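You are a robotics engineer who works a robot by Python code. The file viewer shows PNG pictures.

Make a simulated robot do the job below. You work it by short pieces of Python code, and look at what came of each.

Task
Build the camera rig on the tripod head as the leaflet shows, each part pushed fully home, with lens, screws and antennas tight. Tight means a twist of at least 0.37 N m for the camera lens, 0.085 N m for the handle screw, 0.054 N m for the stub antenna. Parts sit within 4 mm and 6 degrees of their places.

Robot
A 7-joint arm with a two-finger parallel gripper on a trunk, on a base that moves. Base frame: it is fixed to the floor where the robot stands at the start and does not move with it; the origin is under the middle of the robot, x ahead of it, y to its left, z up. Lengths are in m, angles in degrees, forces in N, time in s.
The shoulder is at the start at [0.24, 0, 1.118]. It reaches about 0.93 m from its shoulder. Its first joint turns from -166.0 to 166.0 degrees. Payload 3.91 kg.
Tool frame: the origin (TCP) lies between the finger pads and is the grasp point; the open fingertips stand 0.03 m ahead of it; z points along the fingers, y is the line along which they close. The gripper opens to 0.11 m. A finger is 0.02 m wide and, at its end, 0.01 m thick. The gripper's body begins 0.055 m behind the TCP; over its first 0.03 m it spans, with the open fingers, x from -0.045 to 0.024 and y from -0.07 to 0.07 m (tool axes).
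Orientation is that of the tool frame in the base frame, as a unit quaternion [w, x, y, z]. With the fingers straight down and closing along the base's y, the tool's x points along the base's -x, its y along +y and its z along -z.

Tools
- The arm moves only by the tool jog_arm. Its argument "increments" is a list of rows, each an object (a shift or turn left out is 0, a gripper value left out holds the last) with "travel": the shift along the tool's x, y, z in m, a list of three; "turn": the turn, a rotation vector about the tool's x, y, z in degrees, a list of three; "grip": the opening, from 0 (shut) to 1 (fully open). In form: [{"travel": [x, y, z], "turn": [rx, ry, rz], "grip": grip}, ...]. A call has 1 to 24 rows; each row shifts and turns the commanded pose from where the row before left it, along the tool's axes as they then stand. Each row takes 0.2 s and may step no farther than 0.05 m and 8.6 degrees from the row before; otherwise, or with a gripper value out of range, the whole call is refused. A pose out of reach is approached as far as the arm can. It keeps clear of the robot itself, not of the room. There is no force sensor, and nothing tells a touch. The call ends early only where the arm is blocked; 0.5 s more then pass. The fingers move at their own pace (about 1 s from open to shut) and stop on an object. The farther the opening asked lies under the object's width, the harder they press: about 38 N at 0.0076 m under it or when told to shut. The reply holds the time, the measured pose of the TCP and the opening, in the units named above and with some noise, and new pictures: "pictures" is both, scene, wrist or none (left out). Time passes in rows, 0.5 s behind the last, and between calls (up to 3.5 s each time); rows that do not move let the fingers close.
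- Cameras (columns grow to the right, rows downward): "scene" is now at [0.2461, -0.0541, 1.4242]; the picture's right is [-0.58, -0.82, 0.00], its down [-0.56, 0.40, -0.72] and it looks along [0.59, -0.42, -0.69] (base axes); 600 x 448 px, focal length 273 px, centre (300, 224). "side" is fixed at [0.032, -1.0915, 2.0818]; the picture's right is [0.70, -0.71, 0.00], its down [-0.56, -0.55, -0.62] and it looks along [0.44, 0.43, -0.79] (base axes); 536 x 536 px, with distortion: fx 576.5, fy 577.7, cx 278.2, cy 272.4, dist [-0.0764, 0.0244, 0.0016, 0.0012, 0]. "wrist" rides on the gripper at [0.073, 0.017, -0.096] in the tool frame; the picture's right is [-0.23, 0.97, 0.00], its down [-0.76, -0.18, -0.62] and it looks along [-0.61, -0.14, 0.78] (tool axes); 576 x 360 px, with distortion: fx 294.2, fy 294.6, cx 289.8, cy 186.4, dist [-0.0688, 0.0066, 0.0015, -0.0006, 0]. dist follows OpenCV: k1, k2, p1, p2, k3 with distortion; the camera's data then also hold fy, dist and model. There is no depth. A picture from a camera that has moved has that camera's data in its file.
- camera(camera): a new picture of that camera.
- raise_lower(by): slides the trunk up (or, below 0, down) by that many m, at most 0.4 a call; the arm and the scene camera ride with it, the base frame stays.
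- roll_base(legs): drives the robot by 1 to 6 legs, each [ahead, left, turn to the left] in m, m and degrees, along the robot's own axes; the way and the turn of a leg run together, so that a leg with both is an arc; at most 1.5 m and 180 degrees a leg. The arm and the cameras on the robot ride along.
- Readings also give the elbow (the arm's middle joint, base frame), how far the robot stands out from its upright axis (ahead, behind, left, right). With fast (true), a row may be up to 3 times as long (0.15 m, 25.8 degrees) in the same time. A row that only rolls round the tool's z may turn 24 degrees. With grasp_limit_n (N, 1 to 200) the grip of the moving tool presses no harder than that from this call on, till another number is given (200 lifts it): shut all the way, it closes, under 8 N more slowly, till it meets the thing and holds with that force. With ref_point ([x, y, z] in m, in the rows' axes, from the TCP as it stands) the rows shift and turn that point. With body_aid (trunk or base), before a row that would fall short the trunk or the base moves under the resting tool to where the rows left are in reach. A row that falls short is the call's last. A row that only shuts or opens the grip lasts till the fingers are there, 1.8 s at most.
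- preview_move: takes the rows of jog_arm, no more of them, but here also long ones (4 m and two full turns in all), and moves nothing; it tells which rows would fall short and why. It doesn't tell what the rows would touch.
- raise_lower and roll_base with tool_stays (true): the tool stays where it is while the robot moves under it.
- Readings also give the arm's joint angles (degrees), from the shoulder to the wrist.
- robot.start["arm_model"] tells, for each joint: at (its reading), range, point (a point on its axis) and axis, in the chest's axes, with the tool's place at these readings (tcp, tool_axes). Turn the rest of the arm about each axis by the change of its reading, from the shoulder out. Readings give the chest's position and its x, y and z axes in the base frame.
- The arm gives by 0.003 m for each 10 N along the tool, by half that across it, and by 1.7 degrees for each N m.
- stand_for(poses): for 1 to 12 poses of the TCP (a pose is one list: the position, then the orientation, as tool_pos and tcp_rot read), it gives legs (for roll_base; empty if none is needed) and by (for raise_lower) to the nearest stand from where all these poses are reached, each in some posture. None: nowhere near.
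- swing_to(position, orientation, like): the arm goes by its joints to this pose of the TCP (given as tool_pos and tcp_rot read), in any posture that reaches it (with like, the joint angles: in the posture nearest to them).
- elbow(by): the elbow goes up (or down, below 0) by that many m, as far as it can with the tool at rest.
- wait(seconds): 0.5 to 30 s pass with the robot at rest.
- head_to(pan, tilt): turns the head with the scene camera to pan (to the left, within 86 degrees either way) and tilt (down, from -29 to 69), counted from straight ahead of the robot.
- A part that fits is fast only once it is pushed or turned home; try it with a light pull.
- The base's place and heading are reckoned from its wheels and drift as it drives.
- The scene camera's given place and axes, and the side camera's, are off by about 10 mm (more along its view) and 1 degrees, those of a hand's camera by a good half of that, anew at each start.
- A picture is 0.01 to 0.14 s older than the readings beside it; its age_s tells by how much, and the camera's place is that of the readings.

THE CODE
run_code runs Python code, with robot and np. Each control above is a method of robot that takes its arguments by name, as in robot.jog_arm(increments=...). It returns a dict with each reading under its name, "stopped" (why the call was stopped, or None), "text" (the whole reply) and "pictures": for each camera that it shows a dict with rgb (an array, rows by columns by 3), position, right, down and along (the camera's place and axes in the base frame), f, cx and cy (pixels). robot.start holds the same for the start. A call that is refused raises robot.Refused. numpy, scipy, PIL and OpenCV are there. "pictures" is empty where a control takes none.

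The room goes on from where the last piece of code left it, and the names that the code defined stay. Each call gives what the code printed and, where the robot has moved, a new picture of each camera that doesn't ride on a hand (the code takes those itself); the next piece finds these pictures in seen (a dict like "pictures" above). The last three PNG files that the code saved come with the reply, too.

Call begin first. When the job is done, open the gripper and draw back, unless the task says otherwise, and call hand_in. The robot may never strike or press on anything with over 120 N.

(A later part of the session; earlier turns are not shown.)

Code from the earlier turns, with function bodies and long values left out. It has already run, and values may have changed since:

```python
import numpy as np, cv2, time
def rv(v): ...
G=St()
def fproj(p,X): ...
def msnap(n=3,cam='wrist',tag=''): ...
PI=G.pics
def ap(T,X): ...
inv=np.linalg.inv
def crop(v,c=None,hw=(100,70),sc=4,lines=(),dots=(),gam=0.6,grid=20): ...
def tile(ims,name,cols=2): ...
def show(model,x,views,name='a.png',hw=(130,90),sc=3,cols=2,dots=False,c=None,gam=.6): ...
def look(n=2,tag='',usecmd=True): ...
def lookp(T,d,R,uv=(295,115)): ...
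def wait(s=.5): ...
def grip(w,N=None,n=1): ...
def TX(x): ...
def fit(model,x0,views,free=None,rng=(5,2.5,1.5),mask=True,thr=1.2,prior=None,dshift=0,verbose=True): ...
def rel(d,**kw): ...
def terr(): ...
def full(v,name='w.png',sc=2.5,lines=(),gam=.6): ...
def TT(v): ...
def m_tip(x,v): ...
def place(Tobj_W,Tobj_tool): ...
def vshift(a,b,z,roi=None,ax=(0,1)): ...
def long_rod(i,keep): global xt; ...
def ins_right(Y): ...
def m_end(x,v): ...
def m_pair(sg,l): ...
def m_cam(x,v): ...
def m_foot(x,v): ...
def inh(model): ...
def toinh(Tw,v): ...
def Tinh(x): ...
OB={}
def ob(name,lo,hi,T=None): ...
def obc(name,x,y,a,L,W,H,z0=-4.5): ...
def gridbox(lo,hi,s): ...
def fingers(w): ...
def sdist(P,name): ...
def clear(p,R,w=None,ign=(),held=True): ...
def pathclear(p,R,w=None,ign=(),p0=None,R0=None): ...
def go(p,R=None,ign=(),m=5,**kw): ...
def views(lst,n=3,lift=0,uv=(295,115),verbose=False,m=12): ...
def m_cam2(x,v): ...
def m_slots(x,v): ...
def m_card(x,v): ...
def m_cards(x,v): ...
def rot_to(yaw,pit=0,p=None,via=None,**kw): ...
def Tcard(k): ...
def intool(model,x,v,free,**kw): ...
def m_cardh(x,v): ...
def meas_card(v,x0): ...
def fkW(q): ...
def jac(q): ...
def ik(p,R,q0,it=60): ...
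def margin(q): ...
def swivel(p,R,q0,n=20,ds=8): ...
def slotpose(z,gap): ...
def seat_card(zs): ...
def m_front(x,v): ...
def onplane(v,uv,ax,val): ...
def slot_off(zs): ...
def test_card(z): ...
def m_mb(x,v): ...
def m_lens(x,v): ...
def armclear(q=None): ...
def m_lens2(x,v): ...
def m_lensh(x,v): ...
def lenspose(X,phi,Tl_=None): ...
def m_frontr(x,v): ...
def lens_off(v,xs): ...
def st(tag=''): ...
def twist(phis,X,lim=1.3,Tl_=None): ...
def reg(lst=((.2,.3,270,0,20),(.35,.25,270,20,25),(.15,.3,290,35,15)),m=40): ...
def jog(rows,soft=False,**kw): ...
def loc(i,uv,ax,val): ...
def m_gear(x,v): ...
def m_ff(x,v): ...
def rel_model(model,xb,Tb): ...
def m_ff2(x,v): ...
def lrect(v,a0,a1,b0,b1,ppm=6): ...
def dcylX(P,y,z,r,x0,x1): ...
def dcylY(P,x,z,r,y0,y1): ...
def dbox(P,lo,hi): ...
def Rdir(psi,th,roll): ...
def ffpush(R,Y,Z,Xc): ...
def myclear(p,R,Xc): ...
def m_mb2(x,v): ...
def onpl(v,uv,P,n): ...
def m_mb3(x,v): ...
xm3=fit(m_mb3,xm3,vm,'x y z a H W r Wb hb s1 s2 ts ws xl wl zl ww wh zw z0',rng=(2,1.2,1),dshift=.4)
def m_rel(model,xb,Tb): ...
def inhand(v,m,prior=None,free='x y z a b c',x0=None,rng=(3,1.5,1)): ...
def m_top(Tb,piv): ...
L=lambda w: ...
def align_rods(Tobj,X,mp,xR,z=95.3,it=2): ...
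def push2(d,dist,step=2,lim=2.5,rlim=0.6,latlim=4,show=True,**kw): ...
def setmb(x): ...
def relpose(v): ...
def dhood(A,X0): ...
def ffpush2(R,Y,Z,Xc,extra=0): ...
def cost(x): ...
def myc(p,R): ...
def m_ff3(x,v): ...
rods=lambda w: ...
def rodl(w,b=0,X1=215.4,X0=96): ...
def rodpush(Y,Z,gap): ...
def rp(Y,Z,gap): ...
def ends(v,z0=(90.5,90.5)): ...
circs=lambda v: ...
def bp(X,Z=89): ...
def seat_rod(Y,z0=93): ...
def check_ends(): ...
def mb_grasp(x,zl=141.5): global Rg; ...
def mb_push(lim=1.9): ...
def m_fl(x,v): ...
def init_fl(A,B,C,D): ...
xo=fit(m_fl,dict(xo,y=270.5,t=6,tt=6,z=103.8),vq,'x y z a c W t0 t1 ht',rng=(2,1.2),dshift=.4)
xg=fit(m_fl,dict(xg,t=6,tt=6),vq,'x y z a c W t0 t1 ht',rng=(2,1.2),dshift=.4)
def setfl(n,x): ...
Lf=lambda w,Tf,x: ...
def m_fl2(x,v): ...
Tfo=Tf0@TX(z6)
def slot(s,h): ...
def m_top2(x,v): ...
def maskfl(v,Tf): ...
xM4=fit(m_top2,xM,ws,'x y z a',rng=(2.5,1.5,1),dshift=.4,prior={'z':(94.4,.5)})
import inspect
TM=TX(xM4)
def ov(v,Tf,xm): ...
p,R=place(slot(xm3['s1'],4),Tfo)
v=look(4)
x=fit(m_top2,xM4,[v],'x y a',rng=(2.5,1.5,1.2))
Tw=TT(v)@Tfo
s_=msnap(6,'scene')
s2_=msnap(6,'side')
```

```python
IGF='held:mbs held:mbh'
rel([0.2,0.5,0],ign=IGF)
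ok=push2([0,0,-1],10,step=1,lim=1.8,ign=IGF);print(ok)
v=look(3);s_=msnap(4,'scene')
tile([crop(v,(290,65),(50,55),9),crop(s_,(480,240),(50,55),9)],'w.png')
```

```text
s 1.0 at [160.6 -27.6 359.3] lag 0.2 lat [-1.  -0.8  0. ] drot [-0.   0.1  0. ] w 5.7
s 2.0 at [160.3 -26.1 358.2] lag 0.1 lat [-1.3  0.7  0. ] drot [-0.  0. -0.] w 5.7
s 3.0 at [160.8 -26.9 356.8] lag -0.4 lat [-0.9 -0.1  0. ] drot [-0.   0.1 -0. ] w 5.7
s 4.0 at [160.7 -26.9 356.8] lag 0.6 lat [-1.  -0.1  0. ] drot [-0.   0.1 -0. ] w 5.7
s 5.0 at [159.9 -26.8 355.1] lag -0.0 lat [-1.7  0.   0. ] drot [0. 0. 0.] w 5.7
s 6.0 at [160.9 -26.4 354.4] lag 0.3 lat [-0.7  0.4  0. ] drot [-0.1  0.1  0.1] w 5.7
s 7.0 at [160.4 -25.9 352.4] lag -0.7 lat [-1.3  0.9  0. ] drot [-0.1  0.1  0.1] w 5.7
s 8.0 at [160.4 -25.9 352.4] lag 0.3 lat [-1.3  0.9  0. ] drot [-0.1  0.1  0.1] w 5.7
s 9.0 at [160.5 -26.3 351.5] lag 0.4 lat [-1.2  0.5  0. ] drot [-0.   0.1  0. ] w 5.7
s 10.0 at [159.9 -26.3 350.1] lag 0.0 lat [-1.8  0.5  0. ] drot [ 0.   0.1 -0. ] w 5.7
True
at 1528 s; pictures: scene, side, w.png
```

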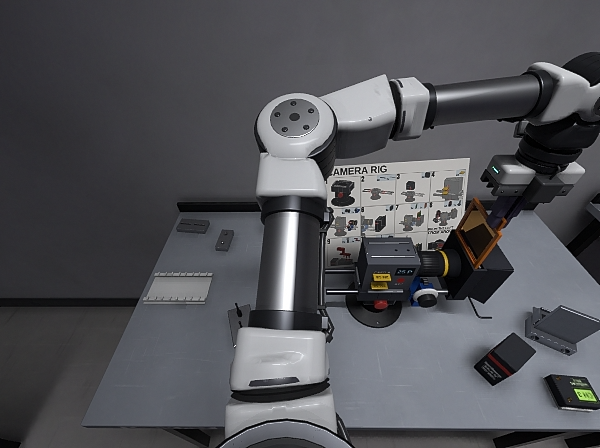

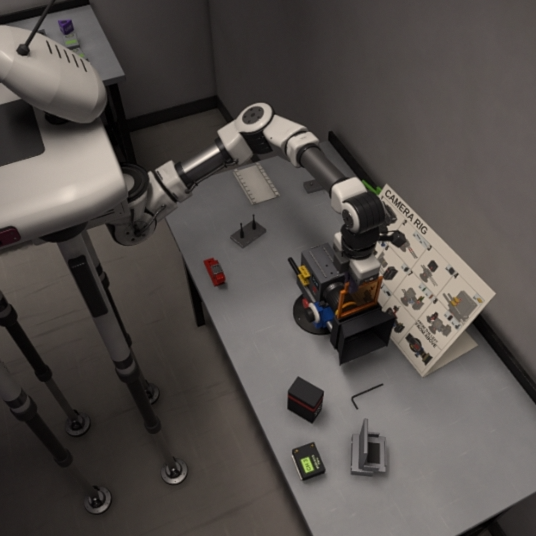

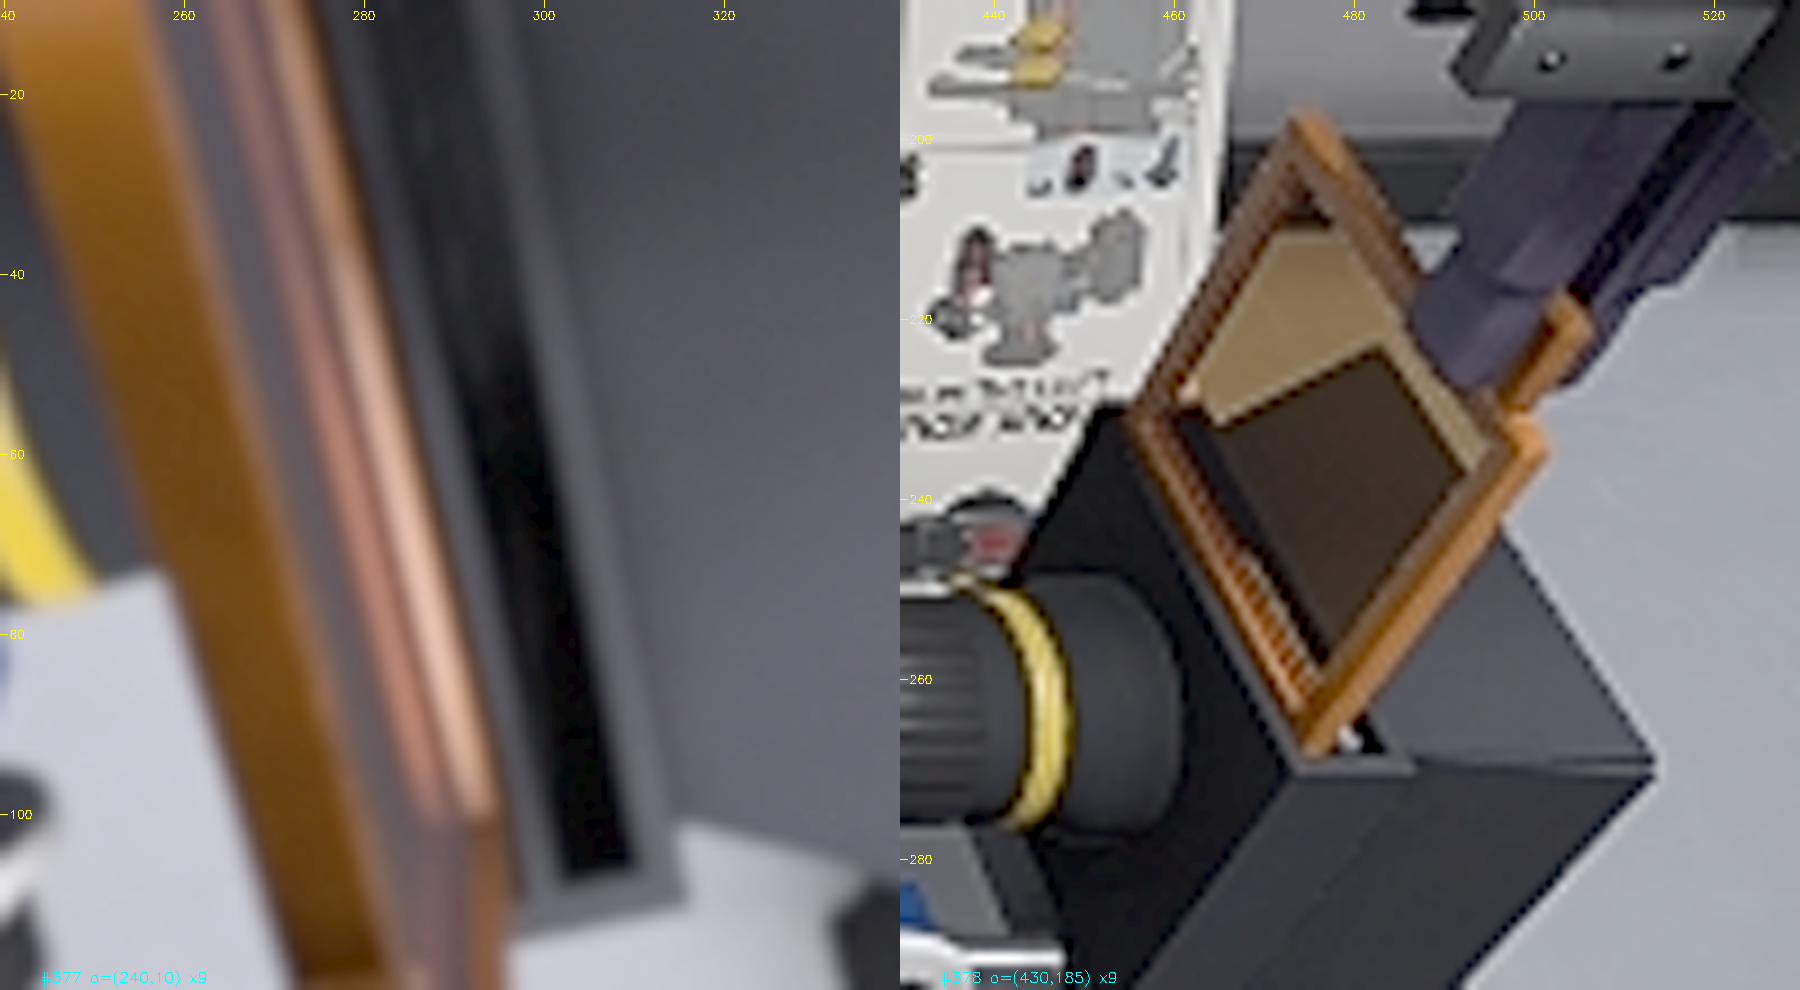

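```python
dn=-TM[:3,2]
ok=push2(dn,84,step=2,lim=1.8,ign=IGF);print(ok)
v=look(3);s_=msnap(4,'scene')
tile([crop(v,(290,85),(50,55),9),crop(s_,(470,250),(50,55),9)],'w.png')
```

```text
s 2.0 at [160.7 -26.3 348.1] lag 0.0 lat [-1.   0.5  0. ] drot [0.  0.  0.1] w 5.7
s 4.0 at [159.9 -26.6 347.6] lag 1.5 lat [-1.7  0.2  0. ] drot [-0.1 -0.1  0.1] w 5.7
s 6.0 at [160.6 -25.4 344.7] lag 0.6 lat [-1.   1.4  0. ] drot [-0.1 -0.   0. ] w 5.7
s 8.0 at [160.7 -27.1 341.2] lag -1.0 lat [-0.9 -0.3  0. ] drot [-0.1 -0.1  0.1] w 5.7
s 10.0 at [160.4 -26.9 340.4] lag 0.3 lat [-1.2 -0.1  0. ] drot [ 0. -0.  0.] w 5.7
s 12.0 at [160.8 -27.  338. ] lag -0.2 lat [-0.8 -0.2  0. ] drot [-0.1 -0.1 -0. ] w 5.7
s 14.0 at [160.4 -26.7 335.4] lag -0.7 lat [-1.2  0.1  0. ] drot [-0.  -0.   0.1] w 5.7
s 16.0 at [159.9 -26.7 333.8] lag -0.4 lat [-1.7  0.1  0. ] drot [-0.  -0.2 -0. ] w 5.7
s 18.0 at [160.7 -27.  332.2] lag 0.1 lat [-0.9 -0.2  0. ] drot [-0.1 -0.1  0.1] w 5.7
s 20.0 at [160.2 -26.5 330.3] lag 0.2 lat [-1.4  0.3  0. ] drot [-0.1  0.1 -0. ] w 5.7
s 22.0 at [160.4 -26.7 328.2] lag 0.1 lat [-1.2  0.1  0. ] drot [-0.  -0.1  0.1] w 5.7
s 24.0 at [161.7 -27.5 326.4] lag 0.3 lat [ 0.2 -0.7 -0. ] drot [-0. -0.  0.] w 5.7
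s 26.0 at [160.9 -26.8 324.7] lag 0.6 lat [-0.7  0.   0. ] drot [-0.1 -0.   0. ] w 5.7
s 28.0 at [160.6 -28.  322.2] lag 0.0 lat [-0.9 -1.2  0. ] drot [-0.1 -0.   0. ] w 5.7
s 30.0 at [160.7 -26.6 320.6] lag 0.5 lat [-0.9  0.2  0. ] drot [0. 0. 0.] w 5.7
s 32.0 at [161.1 -26.4 318.4] lag 0.3 lat [-0.4  0.4  0. ] drot [ 0.  -0.   0.1] w 5.7
s 34.0 at [161.3 -26.9 316.7] lag 0.6 lat [-0.2 -0.1  0. ] drot [-0.1 -0.   0. ] w 5.7
s 36.0 at [160.5 -27.9 315.2] lag 1.1 lat [-1.  -1.1  0. ] drot [-0.   0.   0.1] w 5.7
s 38.0 at [161.3 -27.1 312.3] lag 0.2 lat [-0.2 -0.3  0. ] drot [ 0.  -0.1  0.1] w 5.7
s 40.0 at [161.3 -26.4 309.8] lag -0.3 lat [-0.1  0.4  0. ] drot [-0. -0.  0.] w 5.7
s 42.0 at [160.4 -26.3 307.6] lag -0.5 lat [-1.1  0.4  0. ] drot [0. 0. 0.] w 5.7
s 44.0 at [159.6 -26.9 306.3] lag 0.2 lat [-1.8 -0.1  0. ] drot [ 0.  -0.1  0.1] w 5.7
s 46.0 at [159.6 -26.9 303.6] lag -0.5 lat [-1.8 -0.1  0. ] drot [ 0.  -0.   0.1] w 5.7
s 48.0 at [160.8 -27.2 302. ] lag -0.1 lat [-0.6 -0.4  0. ] drot [-0.1 -0.  -0.1] w 5.7
s 50.0 at [161.1 -26.8 299.4] lag -0.7 lat [-0.3 -0.   0. ] drot [-0.1 -0.  -0. ] w 5.7
s 52.0 at [160.6 -26.2 298.7] lag 0.5 lat [-0.8  0.6  0. ] drot [-0.1 -0.   0.1] w 5.7
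s 54.0 at [160.4 -27.  296.9] lag 0.8 lat [-1.  -0.2  0. ] drot [-0.1 -0.   0.1] w 5.7
s 56.0 at [160.8 -26.8 294.2] lag 0.1 lat [-0.6 -0.   0. ] drot [ 0.  -0.1  0. ] w 5.7
s 58.0 at [160.  -26.6 292.6] lag 0.5 lat [-1.4  0.2  0. ] drot [ 0.  -0.   0.1] w 5.7
s 60.0 at [160.3 -26.2 290.4] lag 0.3 lat [-1.1  0.6  0. ] drot [-0.1 -0.1 -0. ] w 5.7
s 62.0 at [160.8 -27.  288.7] lag 0.5 lat [-0.5 -0.2  0. ] drot [-0.  -0.1  0. ] w 5.7
s 64.0 at [159.2 -27.1 287.2] lag 1.1 lat [-2.2 -0.3  0. ] drot [-0.1 -0.1 -0. ] w 5.7
s 66.0 at [159.6 -27.2 283.7] lag -0.4 lat [-1.8 -0.4  0. ] drot [-0.1 -0.  -0. ] w 5.7
s 68.0 at [159.4 -26.6 282.6] lag 0.5 lat [-1.9  0.2  0. ] drot [-0.1 -0.1  0.1] w 5.7
s 70.0 at [159.8 -26.5 279.4] lag -0.7 lat [-1.5  0.3  0. ] drot [-0.  -0.   0.1] w 5.7
s 72.0 at [161.  -26.7 278.8] lag 0.7 lat [-0.3  0.1  0. ] drot [-0.  -0.   0.1] w 5.7
s 74.0 at [160.1 -26.8 277.4] lag 1.2 lat [-1.2  0.   0. ] drot [-0.1 -0.   0. ] w 5.7
s 76.0 at [159.4 -26.6 275.3] lag 1.2 lat [-1.9  0.2  0. ] drot [-0. -0.  0.] w 5.7
s 78.0 at [159.4 -26.6 272.9] lag 0.8 lat [-1.9  0.2  0. ] drot [-0.   0.   0.1] w 5.7
s 80.0 at [159.  -26.5 270.6] lag 0.5 lat [-2.2  0.3  0. ] drot [-0.1 -0.   0.1] w 5.7
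s 82.0 at [161.  -26.9 269. ] lag 0.9 lat [-0.2 -0.1  0. ] drot [-0.   0.   0.1] w 5.7
s 84.0 at [159.8 -25.7 266.7] lag 0.6 lat [-1.5  1.1  0. ] drot [-0.1 -0.1  0. ] w 5.7
True
at 1551 s; pictures: scene, side, w.png
```

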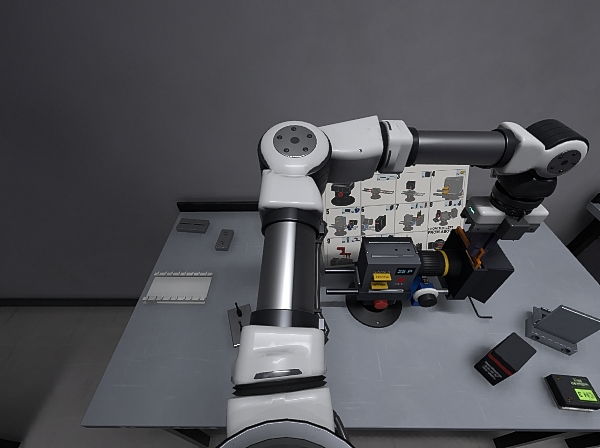

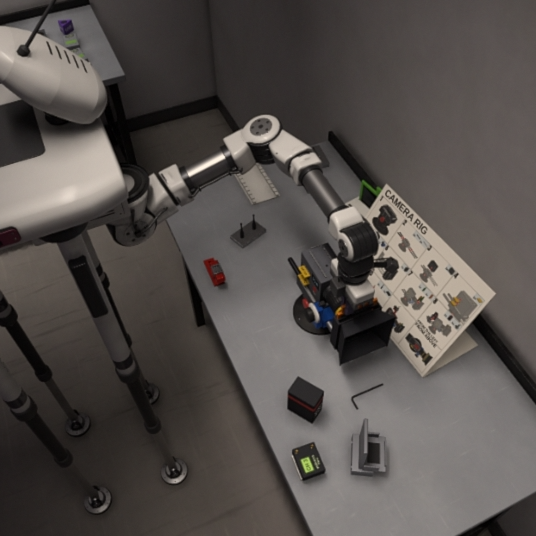

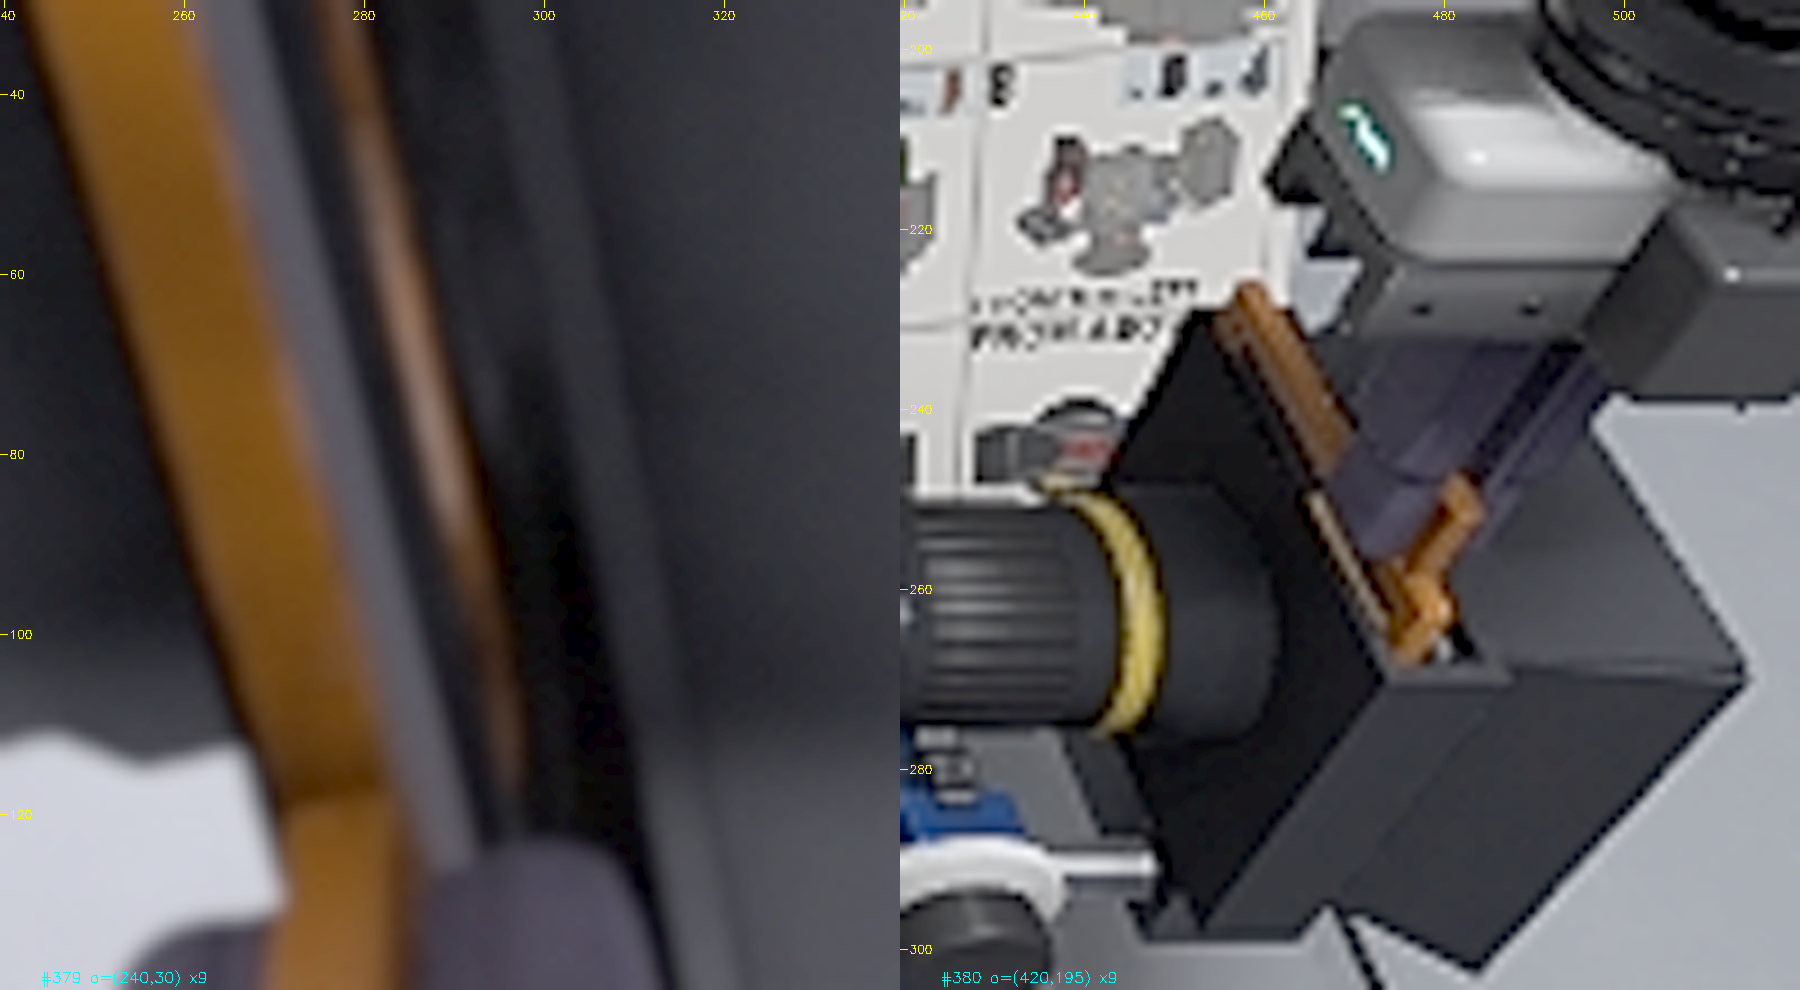

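```python
def terrn(n=4):
    E=[terr()]
    for i in range(n-1): wait(.5);E.append(terr())
    return np.mean([e[0] for e in E],0),np.mean([e[1] for e in E],0)
def push3(d,dist,step=1,lim=1.2,n=4,rlim=.5,base=None,**kw):
    d=np.array(d,float);d/=np.linalg.norm(d);p0=G.p.copy();s=0;e0,r0=terrn(2*n) if base is None else base
    print('base',e0.round(1),r0.round(2));G.base=(e0,r0)
    while s<dist-1e-6:
        s=min(dist,s+step);go(p0+d*s,step=min(step,4),free=False,**kw);e,r=terrn(n);lag=-(e-e0)@d;lat=(e-e0)+d*lag
        print('s %.1f at'%s,(G.p+e).round(1),'lag %.1f'%lag,'lat',lat.round(1),'drot',(r-r0).round(2),'w %.1f'%(G.last['gripper_width']*1000))
        if lag>lim or np.linalg.norm(r-r0)>rlim: return False
    return True
ok=push3(dn,15,ign=IGF+' mbs mbh',m=-5);print(ok)
v=look(3);s_=msnap(4,'scene')
tile([crop(v,(290,85),(50,55),9),crop(s_,(470,250),(50,55),9)],'w.png')
```

```text
base [-1.6  1.   0.6] [-0.02 -0.01  0.21]
s 1.0 at [161.6 -27.  266.9] lag 1.1 lat [ 1.9 -1.2 -0. ] drot [ 0.15  0.09 -0.01] w 5.7
s 2.0 at [161.2 -26.6 264.9] lag 0.2 lat [ 1.5 -0.8 -0. ] drot [0.05 0.03 0.06] w 5.7
s 3.0 at [161.4 -27.2 263.3] lag -0.5 lat [ 1.7 -1.4 -0. ] drot [0.08 0.05 0.05] w 5.7
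s 4.0 at [161.  -27.3 262.6] lag -0.2 lat [ 1.4 -1.6 -0. ] drot [ 0.1  -0.04  0.01] w 5.7
s 5.0 at [161.4 -27.3 262.4] lag 0.6 lat [ 1.8 -1.5 -0. ] drot [-0.01  0.03 -0.04] w 5.7
s 6.0 at [160.3 -27.2 260.8] lag 0.0 lat [ 0.6 -1.4 -0. ] drot [0.07 0.09 0.07] w 5.7
s 7.0 at [160.4 -28.6 258.3] lag -1.5 lat [ 0.7 -2.8 -0. ] drot [0.06 0.09 0.  ] w 5.7
s 8.0 at [159.3 -27.1 258.7] lag -0.1 lat [-0.4 -1.3  0. ] drot [ 0.06 -0.01 -0.04] w 5.7
s 9.0 at [160.5 -27.2 257.8] lag 0.0 lat [ 0.9 -1.4 -0. ] drot [ 0.1  -0.08 -0.06] w 5.7
s 10.0 at [159.6 -27.6 256.2] lag -0.6 lat [-0.1 -1.9  0. ] drot [ 0.03 -0.03  0.  ] w 5.7
s 11.0 at [160.  -26.9 254.7] lag -1.1 lat [ 0.4 -1.1 -0. ] drot [ 0.16  0.06 -0.02] w 5.7
s 12.0 at [160.  -26.9 254.7] lag -0.0 lat [ 0.4 -1.1 -0. ] drot [ 0.16  0.05 -0.02] w 5.7
s 13.0 at [159.9 -27.3 254. ] lag 0.2 lat [ 0.2 -1.6 -0. ] drot [ 0.08  0.05 -0.  ] w 5.7
s 14.0 at [159.8 -27.  252.3] lag -0.4 lat [ 0.2 -1.2 -0. ] drot [0.08 0.   0.02] w 5.7
s 15.0 at [159.9 -27.  252.6] lag 0.8 lat [ 0.3 -1.3 -0. ] drot [-0.07  0.03  0.04] w 5.7
True
at 1585 s; pictures: scene, side, w.png
```

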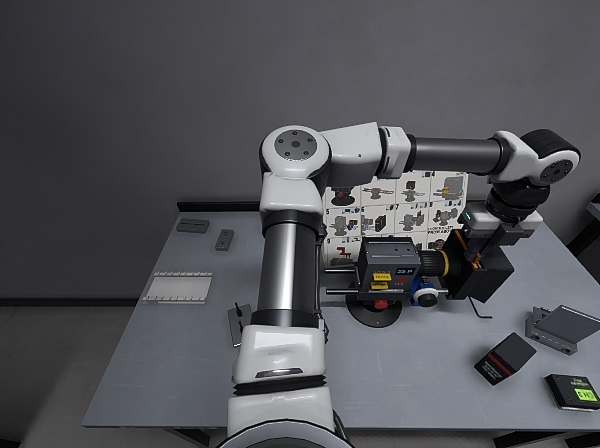

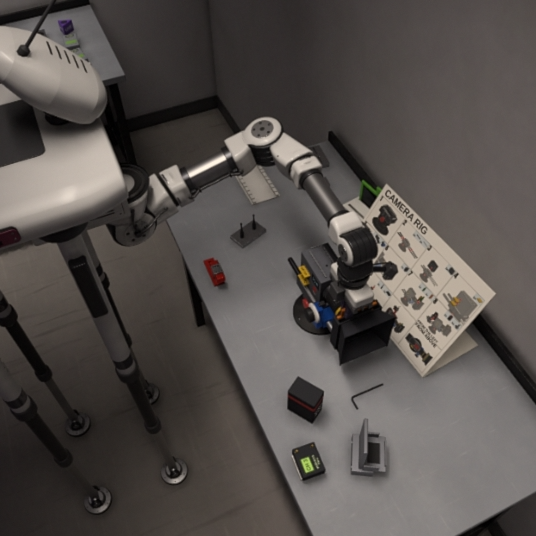

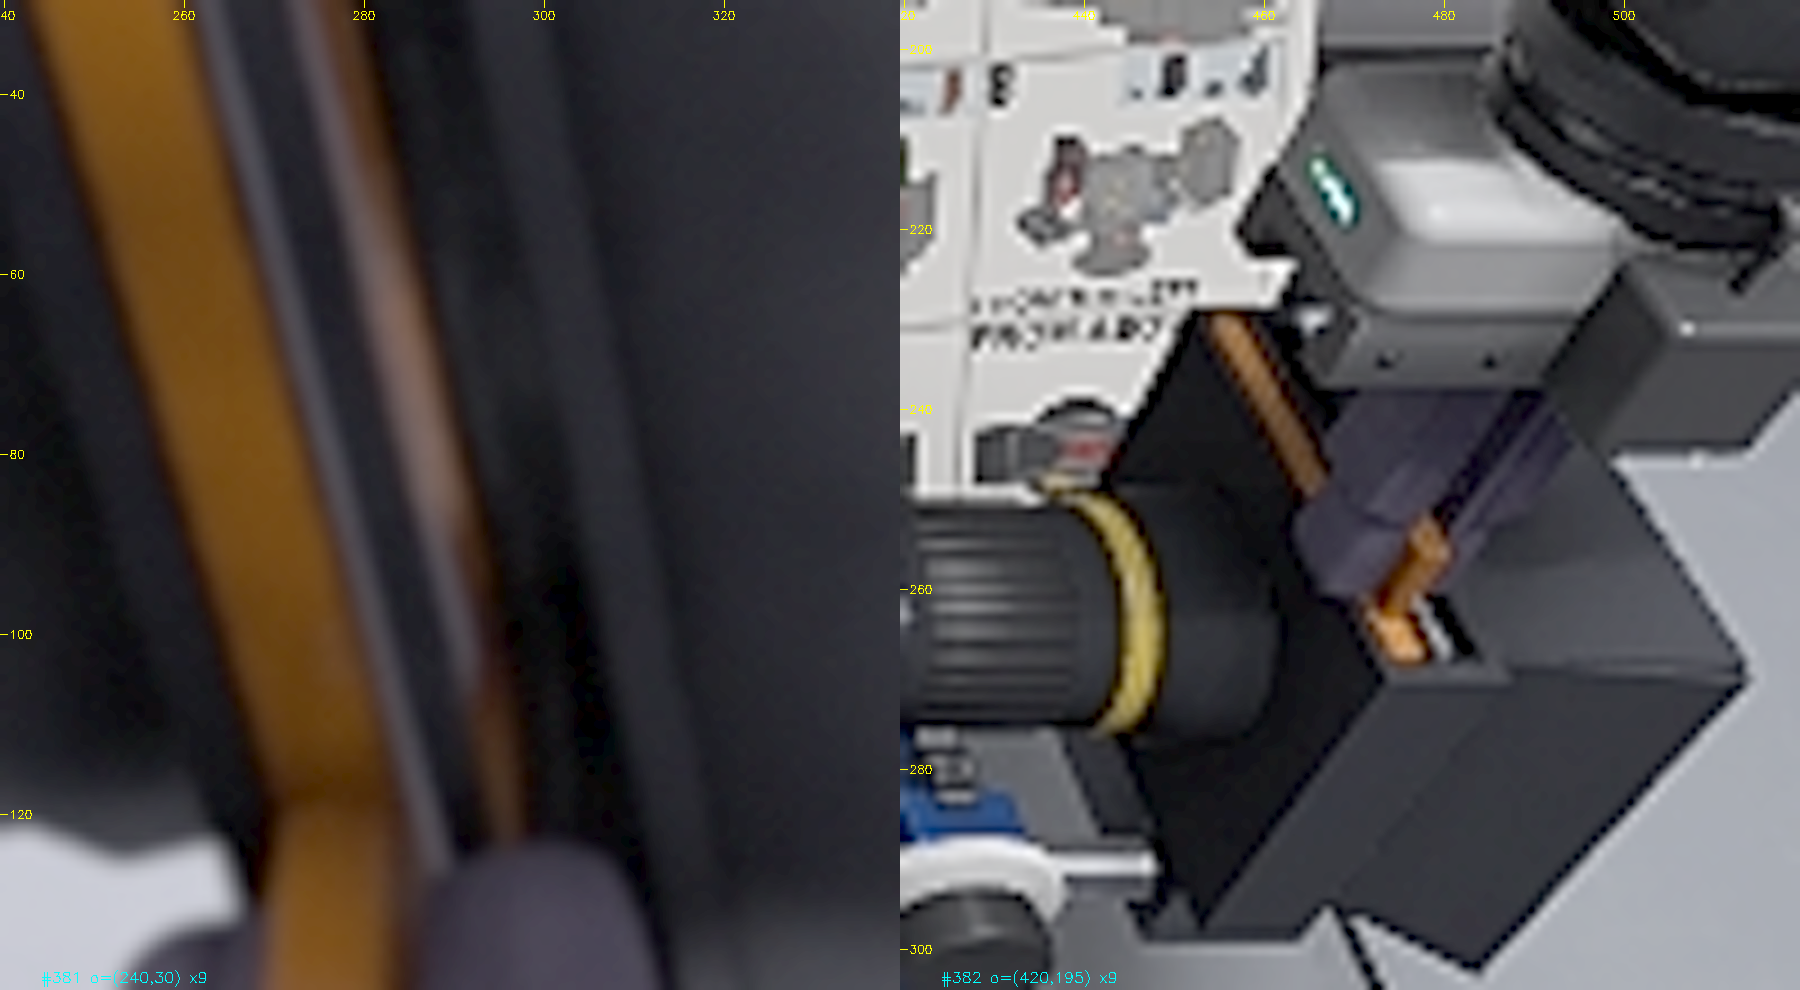

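```python
va=v
ok=push3(dn,2,lim=2.2,n=1,base=G.base,ign=IGF+' mbs mbh',m=-5);print(ok)
v=look(3);s_=msnap(4,'scene')
tile([crop(v,(290,85),(50,55),9),crop(s_,(470,250),(50,55),9)],'w.png')
print(vshift(va,v,215.6,roi=(-55,55,-38,38),ax=(0,1,2)))
```

```text
base [-1.6  1.   0.6] [-0.02 -0.01  0.21]
s 1.0 at [160.  -27.5 251.6] lag 0.8 lat [ 0.4 -1.7 -0. ] drot [-0.   -0.02  0.08] w 5.7
s 2.0 at [160.2 -27.  249. ] lag -0.8 lat [ 0.6 -1.2 -0. ] drot [ 0.03 -0.08  0.03] w 5.7
True
[ 0.25 -0.14 -3.4 ]
at 1586 s; pictures: scene, side, w.png
```

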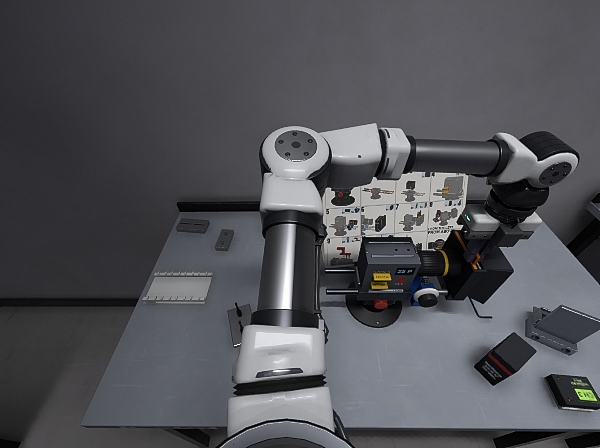

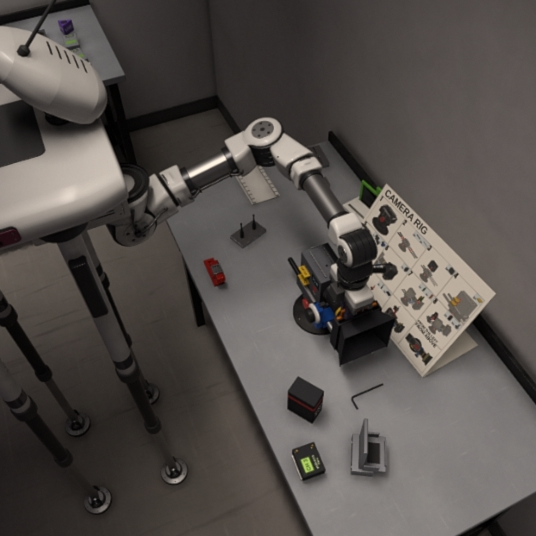

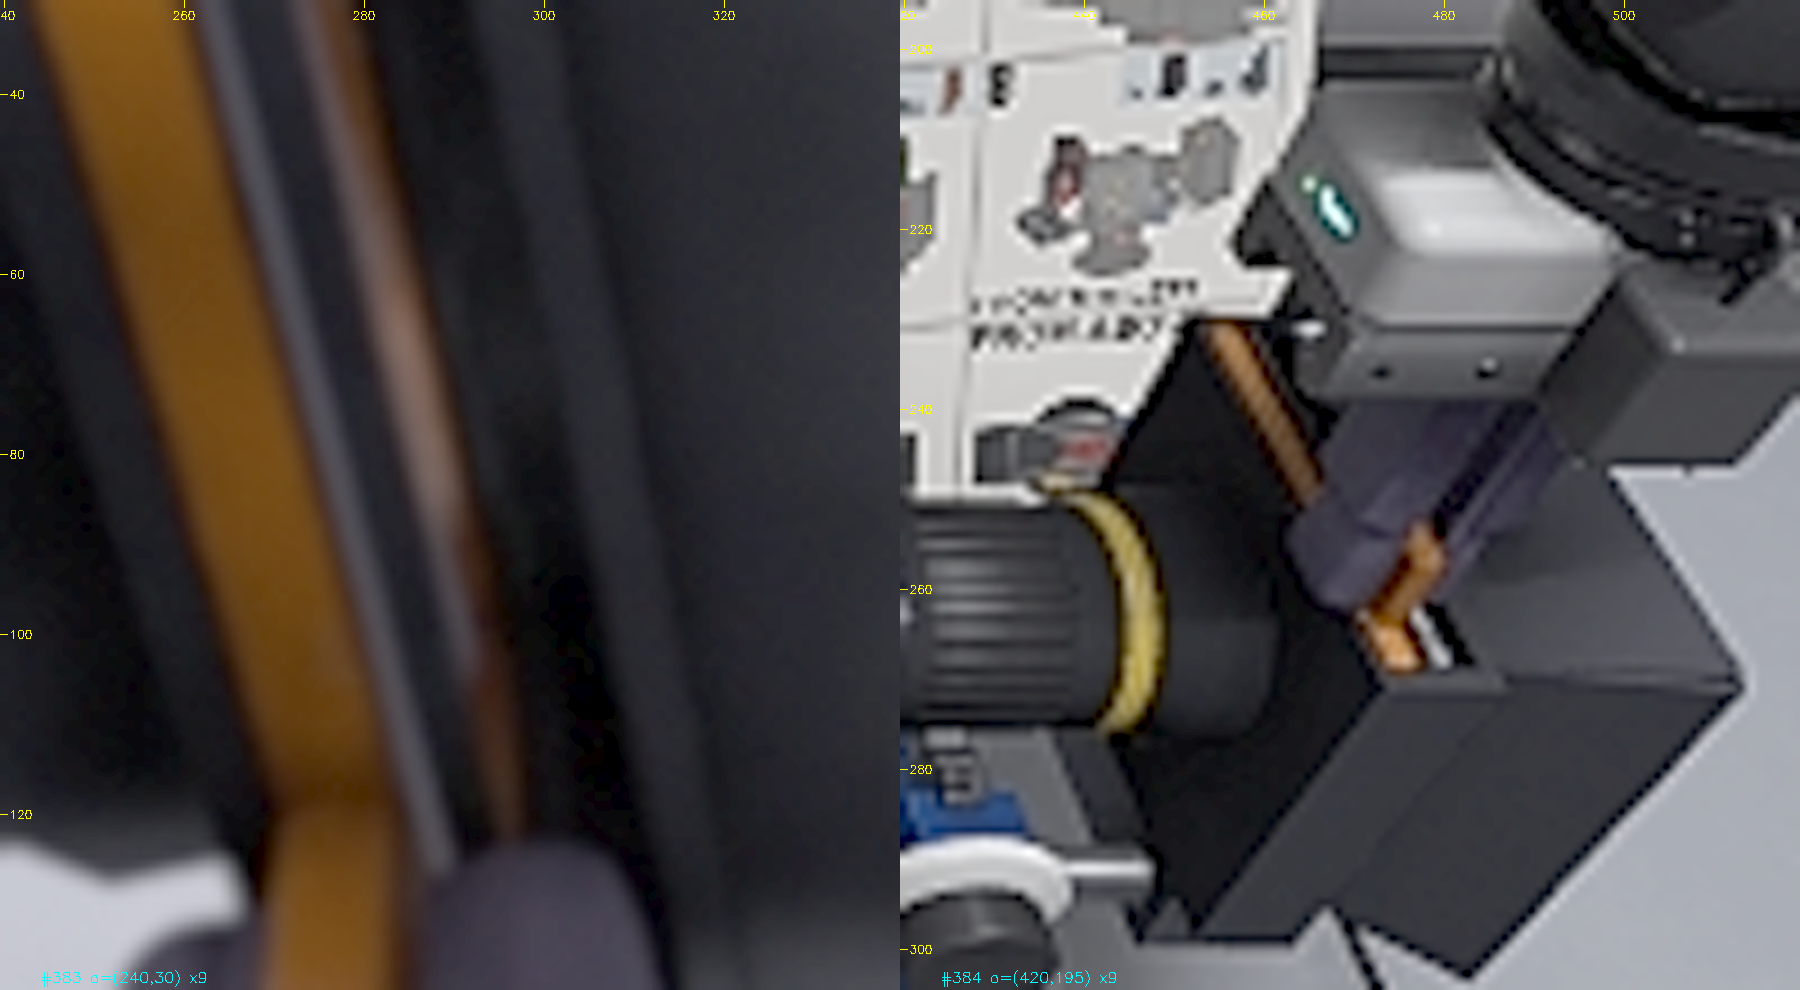

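```python
s_before=PI[382]
grip(16);wait(.5);pF=G.p.copy();RF=G.R.copy()
G.held_saved=G.held;G.held=None
rel([0,0,4],ign='mbs mbh',m=-5);wait(1);st()
v=look(3);s_=msnap(4,'scene')
tile([crop(s_before,(465,270),(55,50),8),crop(s_,(465,270),(55,50),8)],'w.png')
```

```text
t 1589.0 p [160.6 -25.6 252.5] err [-0.4  0.9 -0.4] [0.1 0.1 0.1] w 16.0 q [ -6. 106.  92.  96.  75.  87. -89.] elb [-198.  -65.  468.] (166, 'fore', 'mbh')
at 1589 s; pictures: scene, side, w.png
```

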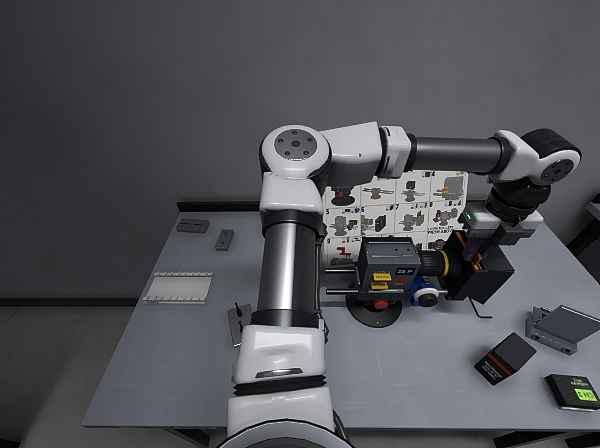

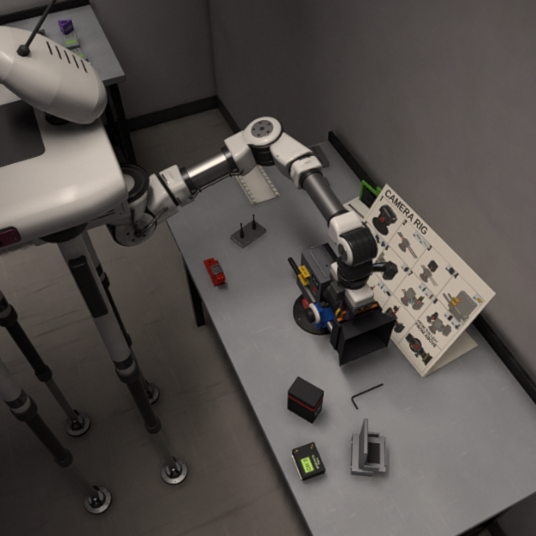

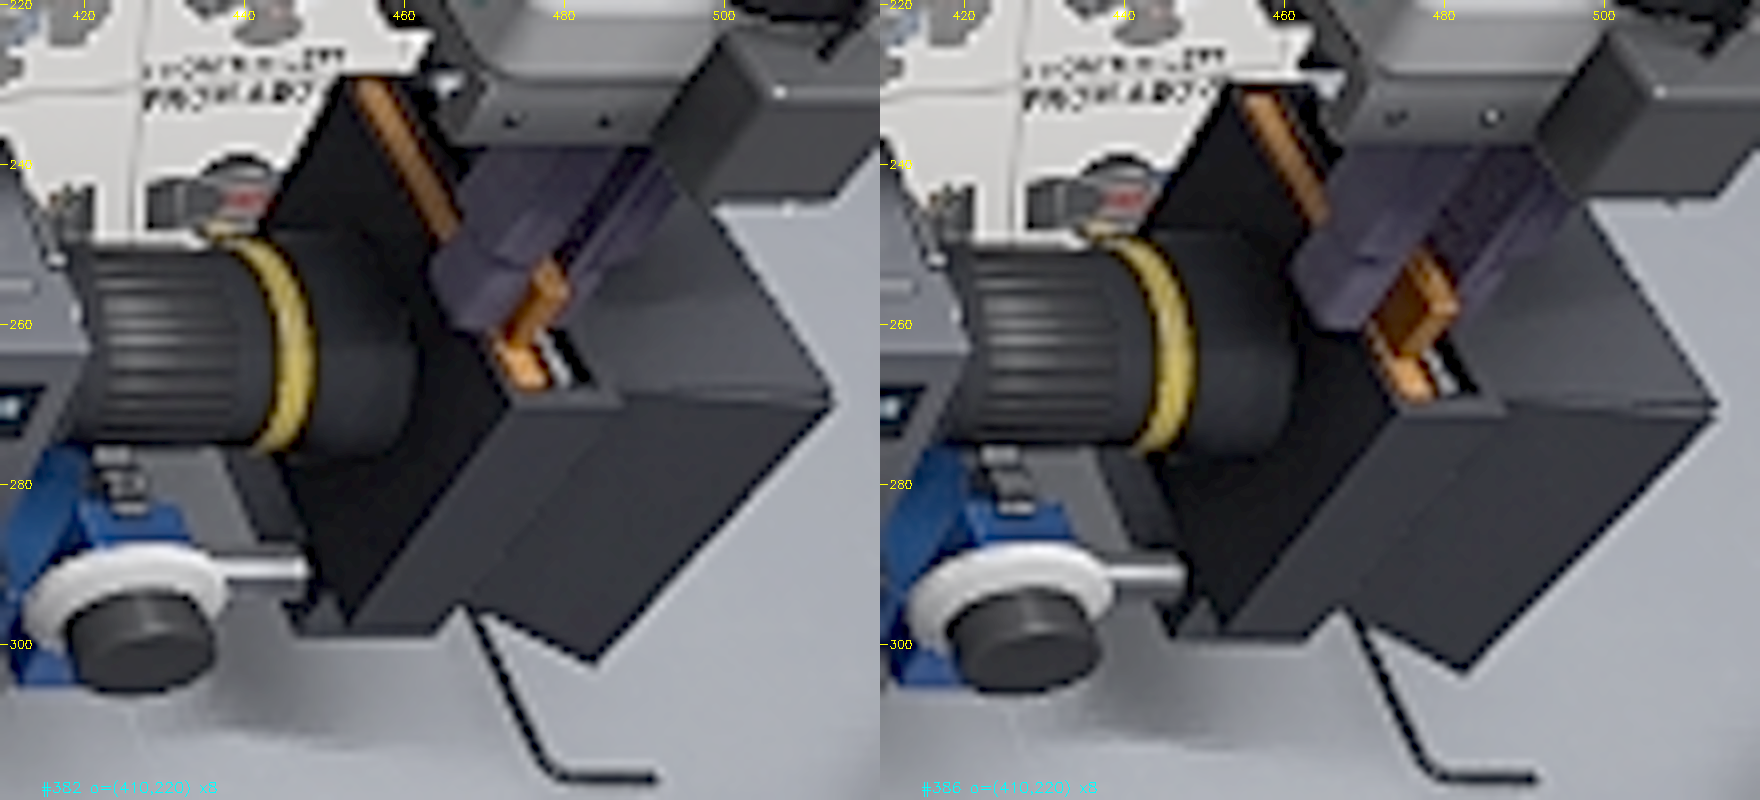

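```python
rel([0,0,60],ign='mbs mbh',m=-5,step=15);grip(40)
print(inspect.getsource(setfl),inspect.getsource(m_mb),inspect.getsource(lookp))
print(list(OB.keys()))
vs=views([(180,0,190,[165,0,220]),(150,15,190,[165,0,220]),(110,20,190,[165,0,215]),(60,20,190,[165,0,215])],verbose=True)
xM5=fit(m_mb2,dict(xM4,z=92,b=1.6),vs,'x y z a b',rng=(4,2,1.5),dshift=.5)
show(m_mb2,xM5,vs,hw=(150,110),sc=3)
```

```text
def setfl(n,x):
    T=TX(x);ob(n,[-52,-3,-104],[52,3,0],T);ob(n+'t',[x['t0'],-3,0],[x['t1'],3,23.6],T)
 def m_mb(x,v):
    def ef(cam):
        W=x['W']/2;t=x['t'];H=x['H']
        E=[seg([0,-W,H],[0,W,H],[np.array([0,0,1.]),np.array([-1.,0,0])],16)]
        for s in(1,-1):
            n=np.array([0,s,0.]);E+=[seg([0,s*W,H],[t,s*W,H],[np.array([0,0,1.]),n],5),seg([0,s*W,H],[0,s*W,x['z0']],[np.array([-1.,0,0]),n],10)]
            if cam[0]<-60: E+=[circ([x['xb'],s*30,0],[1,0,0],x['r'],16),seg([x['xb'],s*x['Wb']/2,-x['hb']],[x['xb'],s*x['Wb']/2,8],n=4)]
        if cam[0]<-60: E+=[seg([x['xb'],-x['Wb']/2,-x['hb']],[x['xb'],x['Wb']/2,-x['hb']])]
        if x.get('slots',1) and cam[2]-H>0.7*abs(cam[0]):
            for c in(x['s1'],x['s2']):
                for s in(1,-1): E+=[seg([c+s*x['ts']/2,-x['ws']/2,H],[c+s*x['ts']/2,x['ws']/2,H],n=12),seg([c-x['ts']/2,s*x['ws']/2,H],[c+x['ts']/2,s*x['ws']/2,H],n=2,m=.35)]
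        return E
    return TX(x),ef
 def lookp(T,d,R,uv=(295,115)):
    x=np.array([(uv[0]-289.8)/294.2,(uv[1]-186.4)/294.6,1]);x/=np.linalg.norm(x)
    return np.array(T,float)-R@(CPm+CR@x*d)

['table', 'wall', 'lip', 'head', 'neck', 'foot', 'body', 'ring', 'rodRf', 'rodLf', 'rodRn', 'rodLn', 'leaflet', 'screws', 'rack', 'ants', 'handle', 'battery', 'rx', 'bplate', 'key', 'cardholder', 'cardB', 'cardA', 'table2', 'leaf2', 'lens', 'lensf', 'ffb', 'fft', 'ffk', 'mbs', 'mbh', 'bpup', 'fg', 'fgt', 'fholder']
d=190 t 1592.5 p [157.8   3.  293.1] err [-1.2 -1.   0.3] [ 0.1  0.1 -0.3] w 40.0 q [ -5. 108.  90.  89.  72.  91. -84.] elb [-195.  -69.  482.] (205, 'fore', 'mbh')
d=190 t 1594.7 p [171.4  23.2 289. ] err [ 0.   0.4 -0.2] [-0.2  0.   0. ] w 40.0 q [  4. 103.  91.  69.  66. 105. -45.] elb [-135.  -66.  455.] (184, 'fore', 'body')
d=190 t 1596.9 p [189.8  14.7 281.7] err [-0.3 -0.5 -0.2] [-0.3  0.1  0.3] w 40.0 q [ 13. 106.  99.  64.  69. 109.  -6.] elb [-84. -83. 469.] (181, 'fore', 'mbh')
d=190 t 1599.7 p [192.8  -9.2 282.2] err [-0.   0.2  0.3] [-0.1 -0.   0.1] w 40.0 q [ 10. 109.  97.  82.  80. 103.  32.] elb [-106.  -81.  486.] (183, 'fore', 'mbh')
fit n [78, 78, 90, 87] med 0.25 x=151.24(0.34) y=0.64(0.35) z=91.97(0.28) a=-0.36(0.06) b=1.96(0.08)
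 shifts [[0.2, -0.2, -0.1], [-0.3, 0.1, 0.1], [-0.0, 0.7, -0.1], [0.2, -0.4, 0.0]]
at 1600 s; pictures: scene, side, a.png
```

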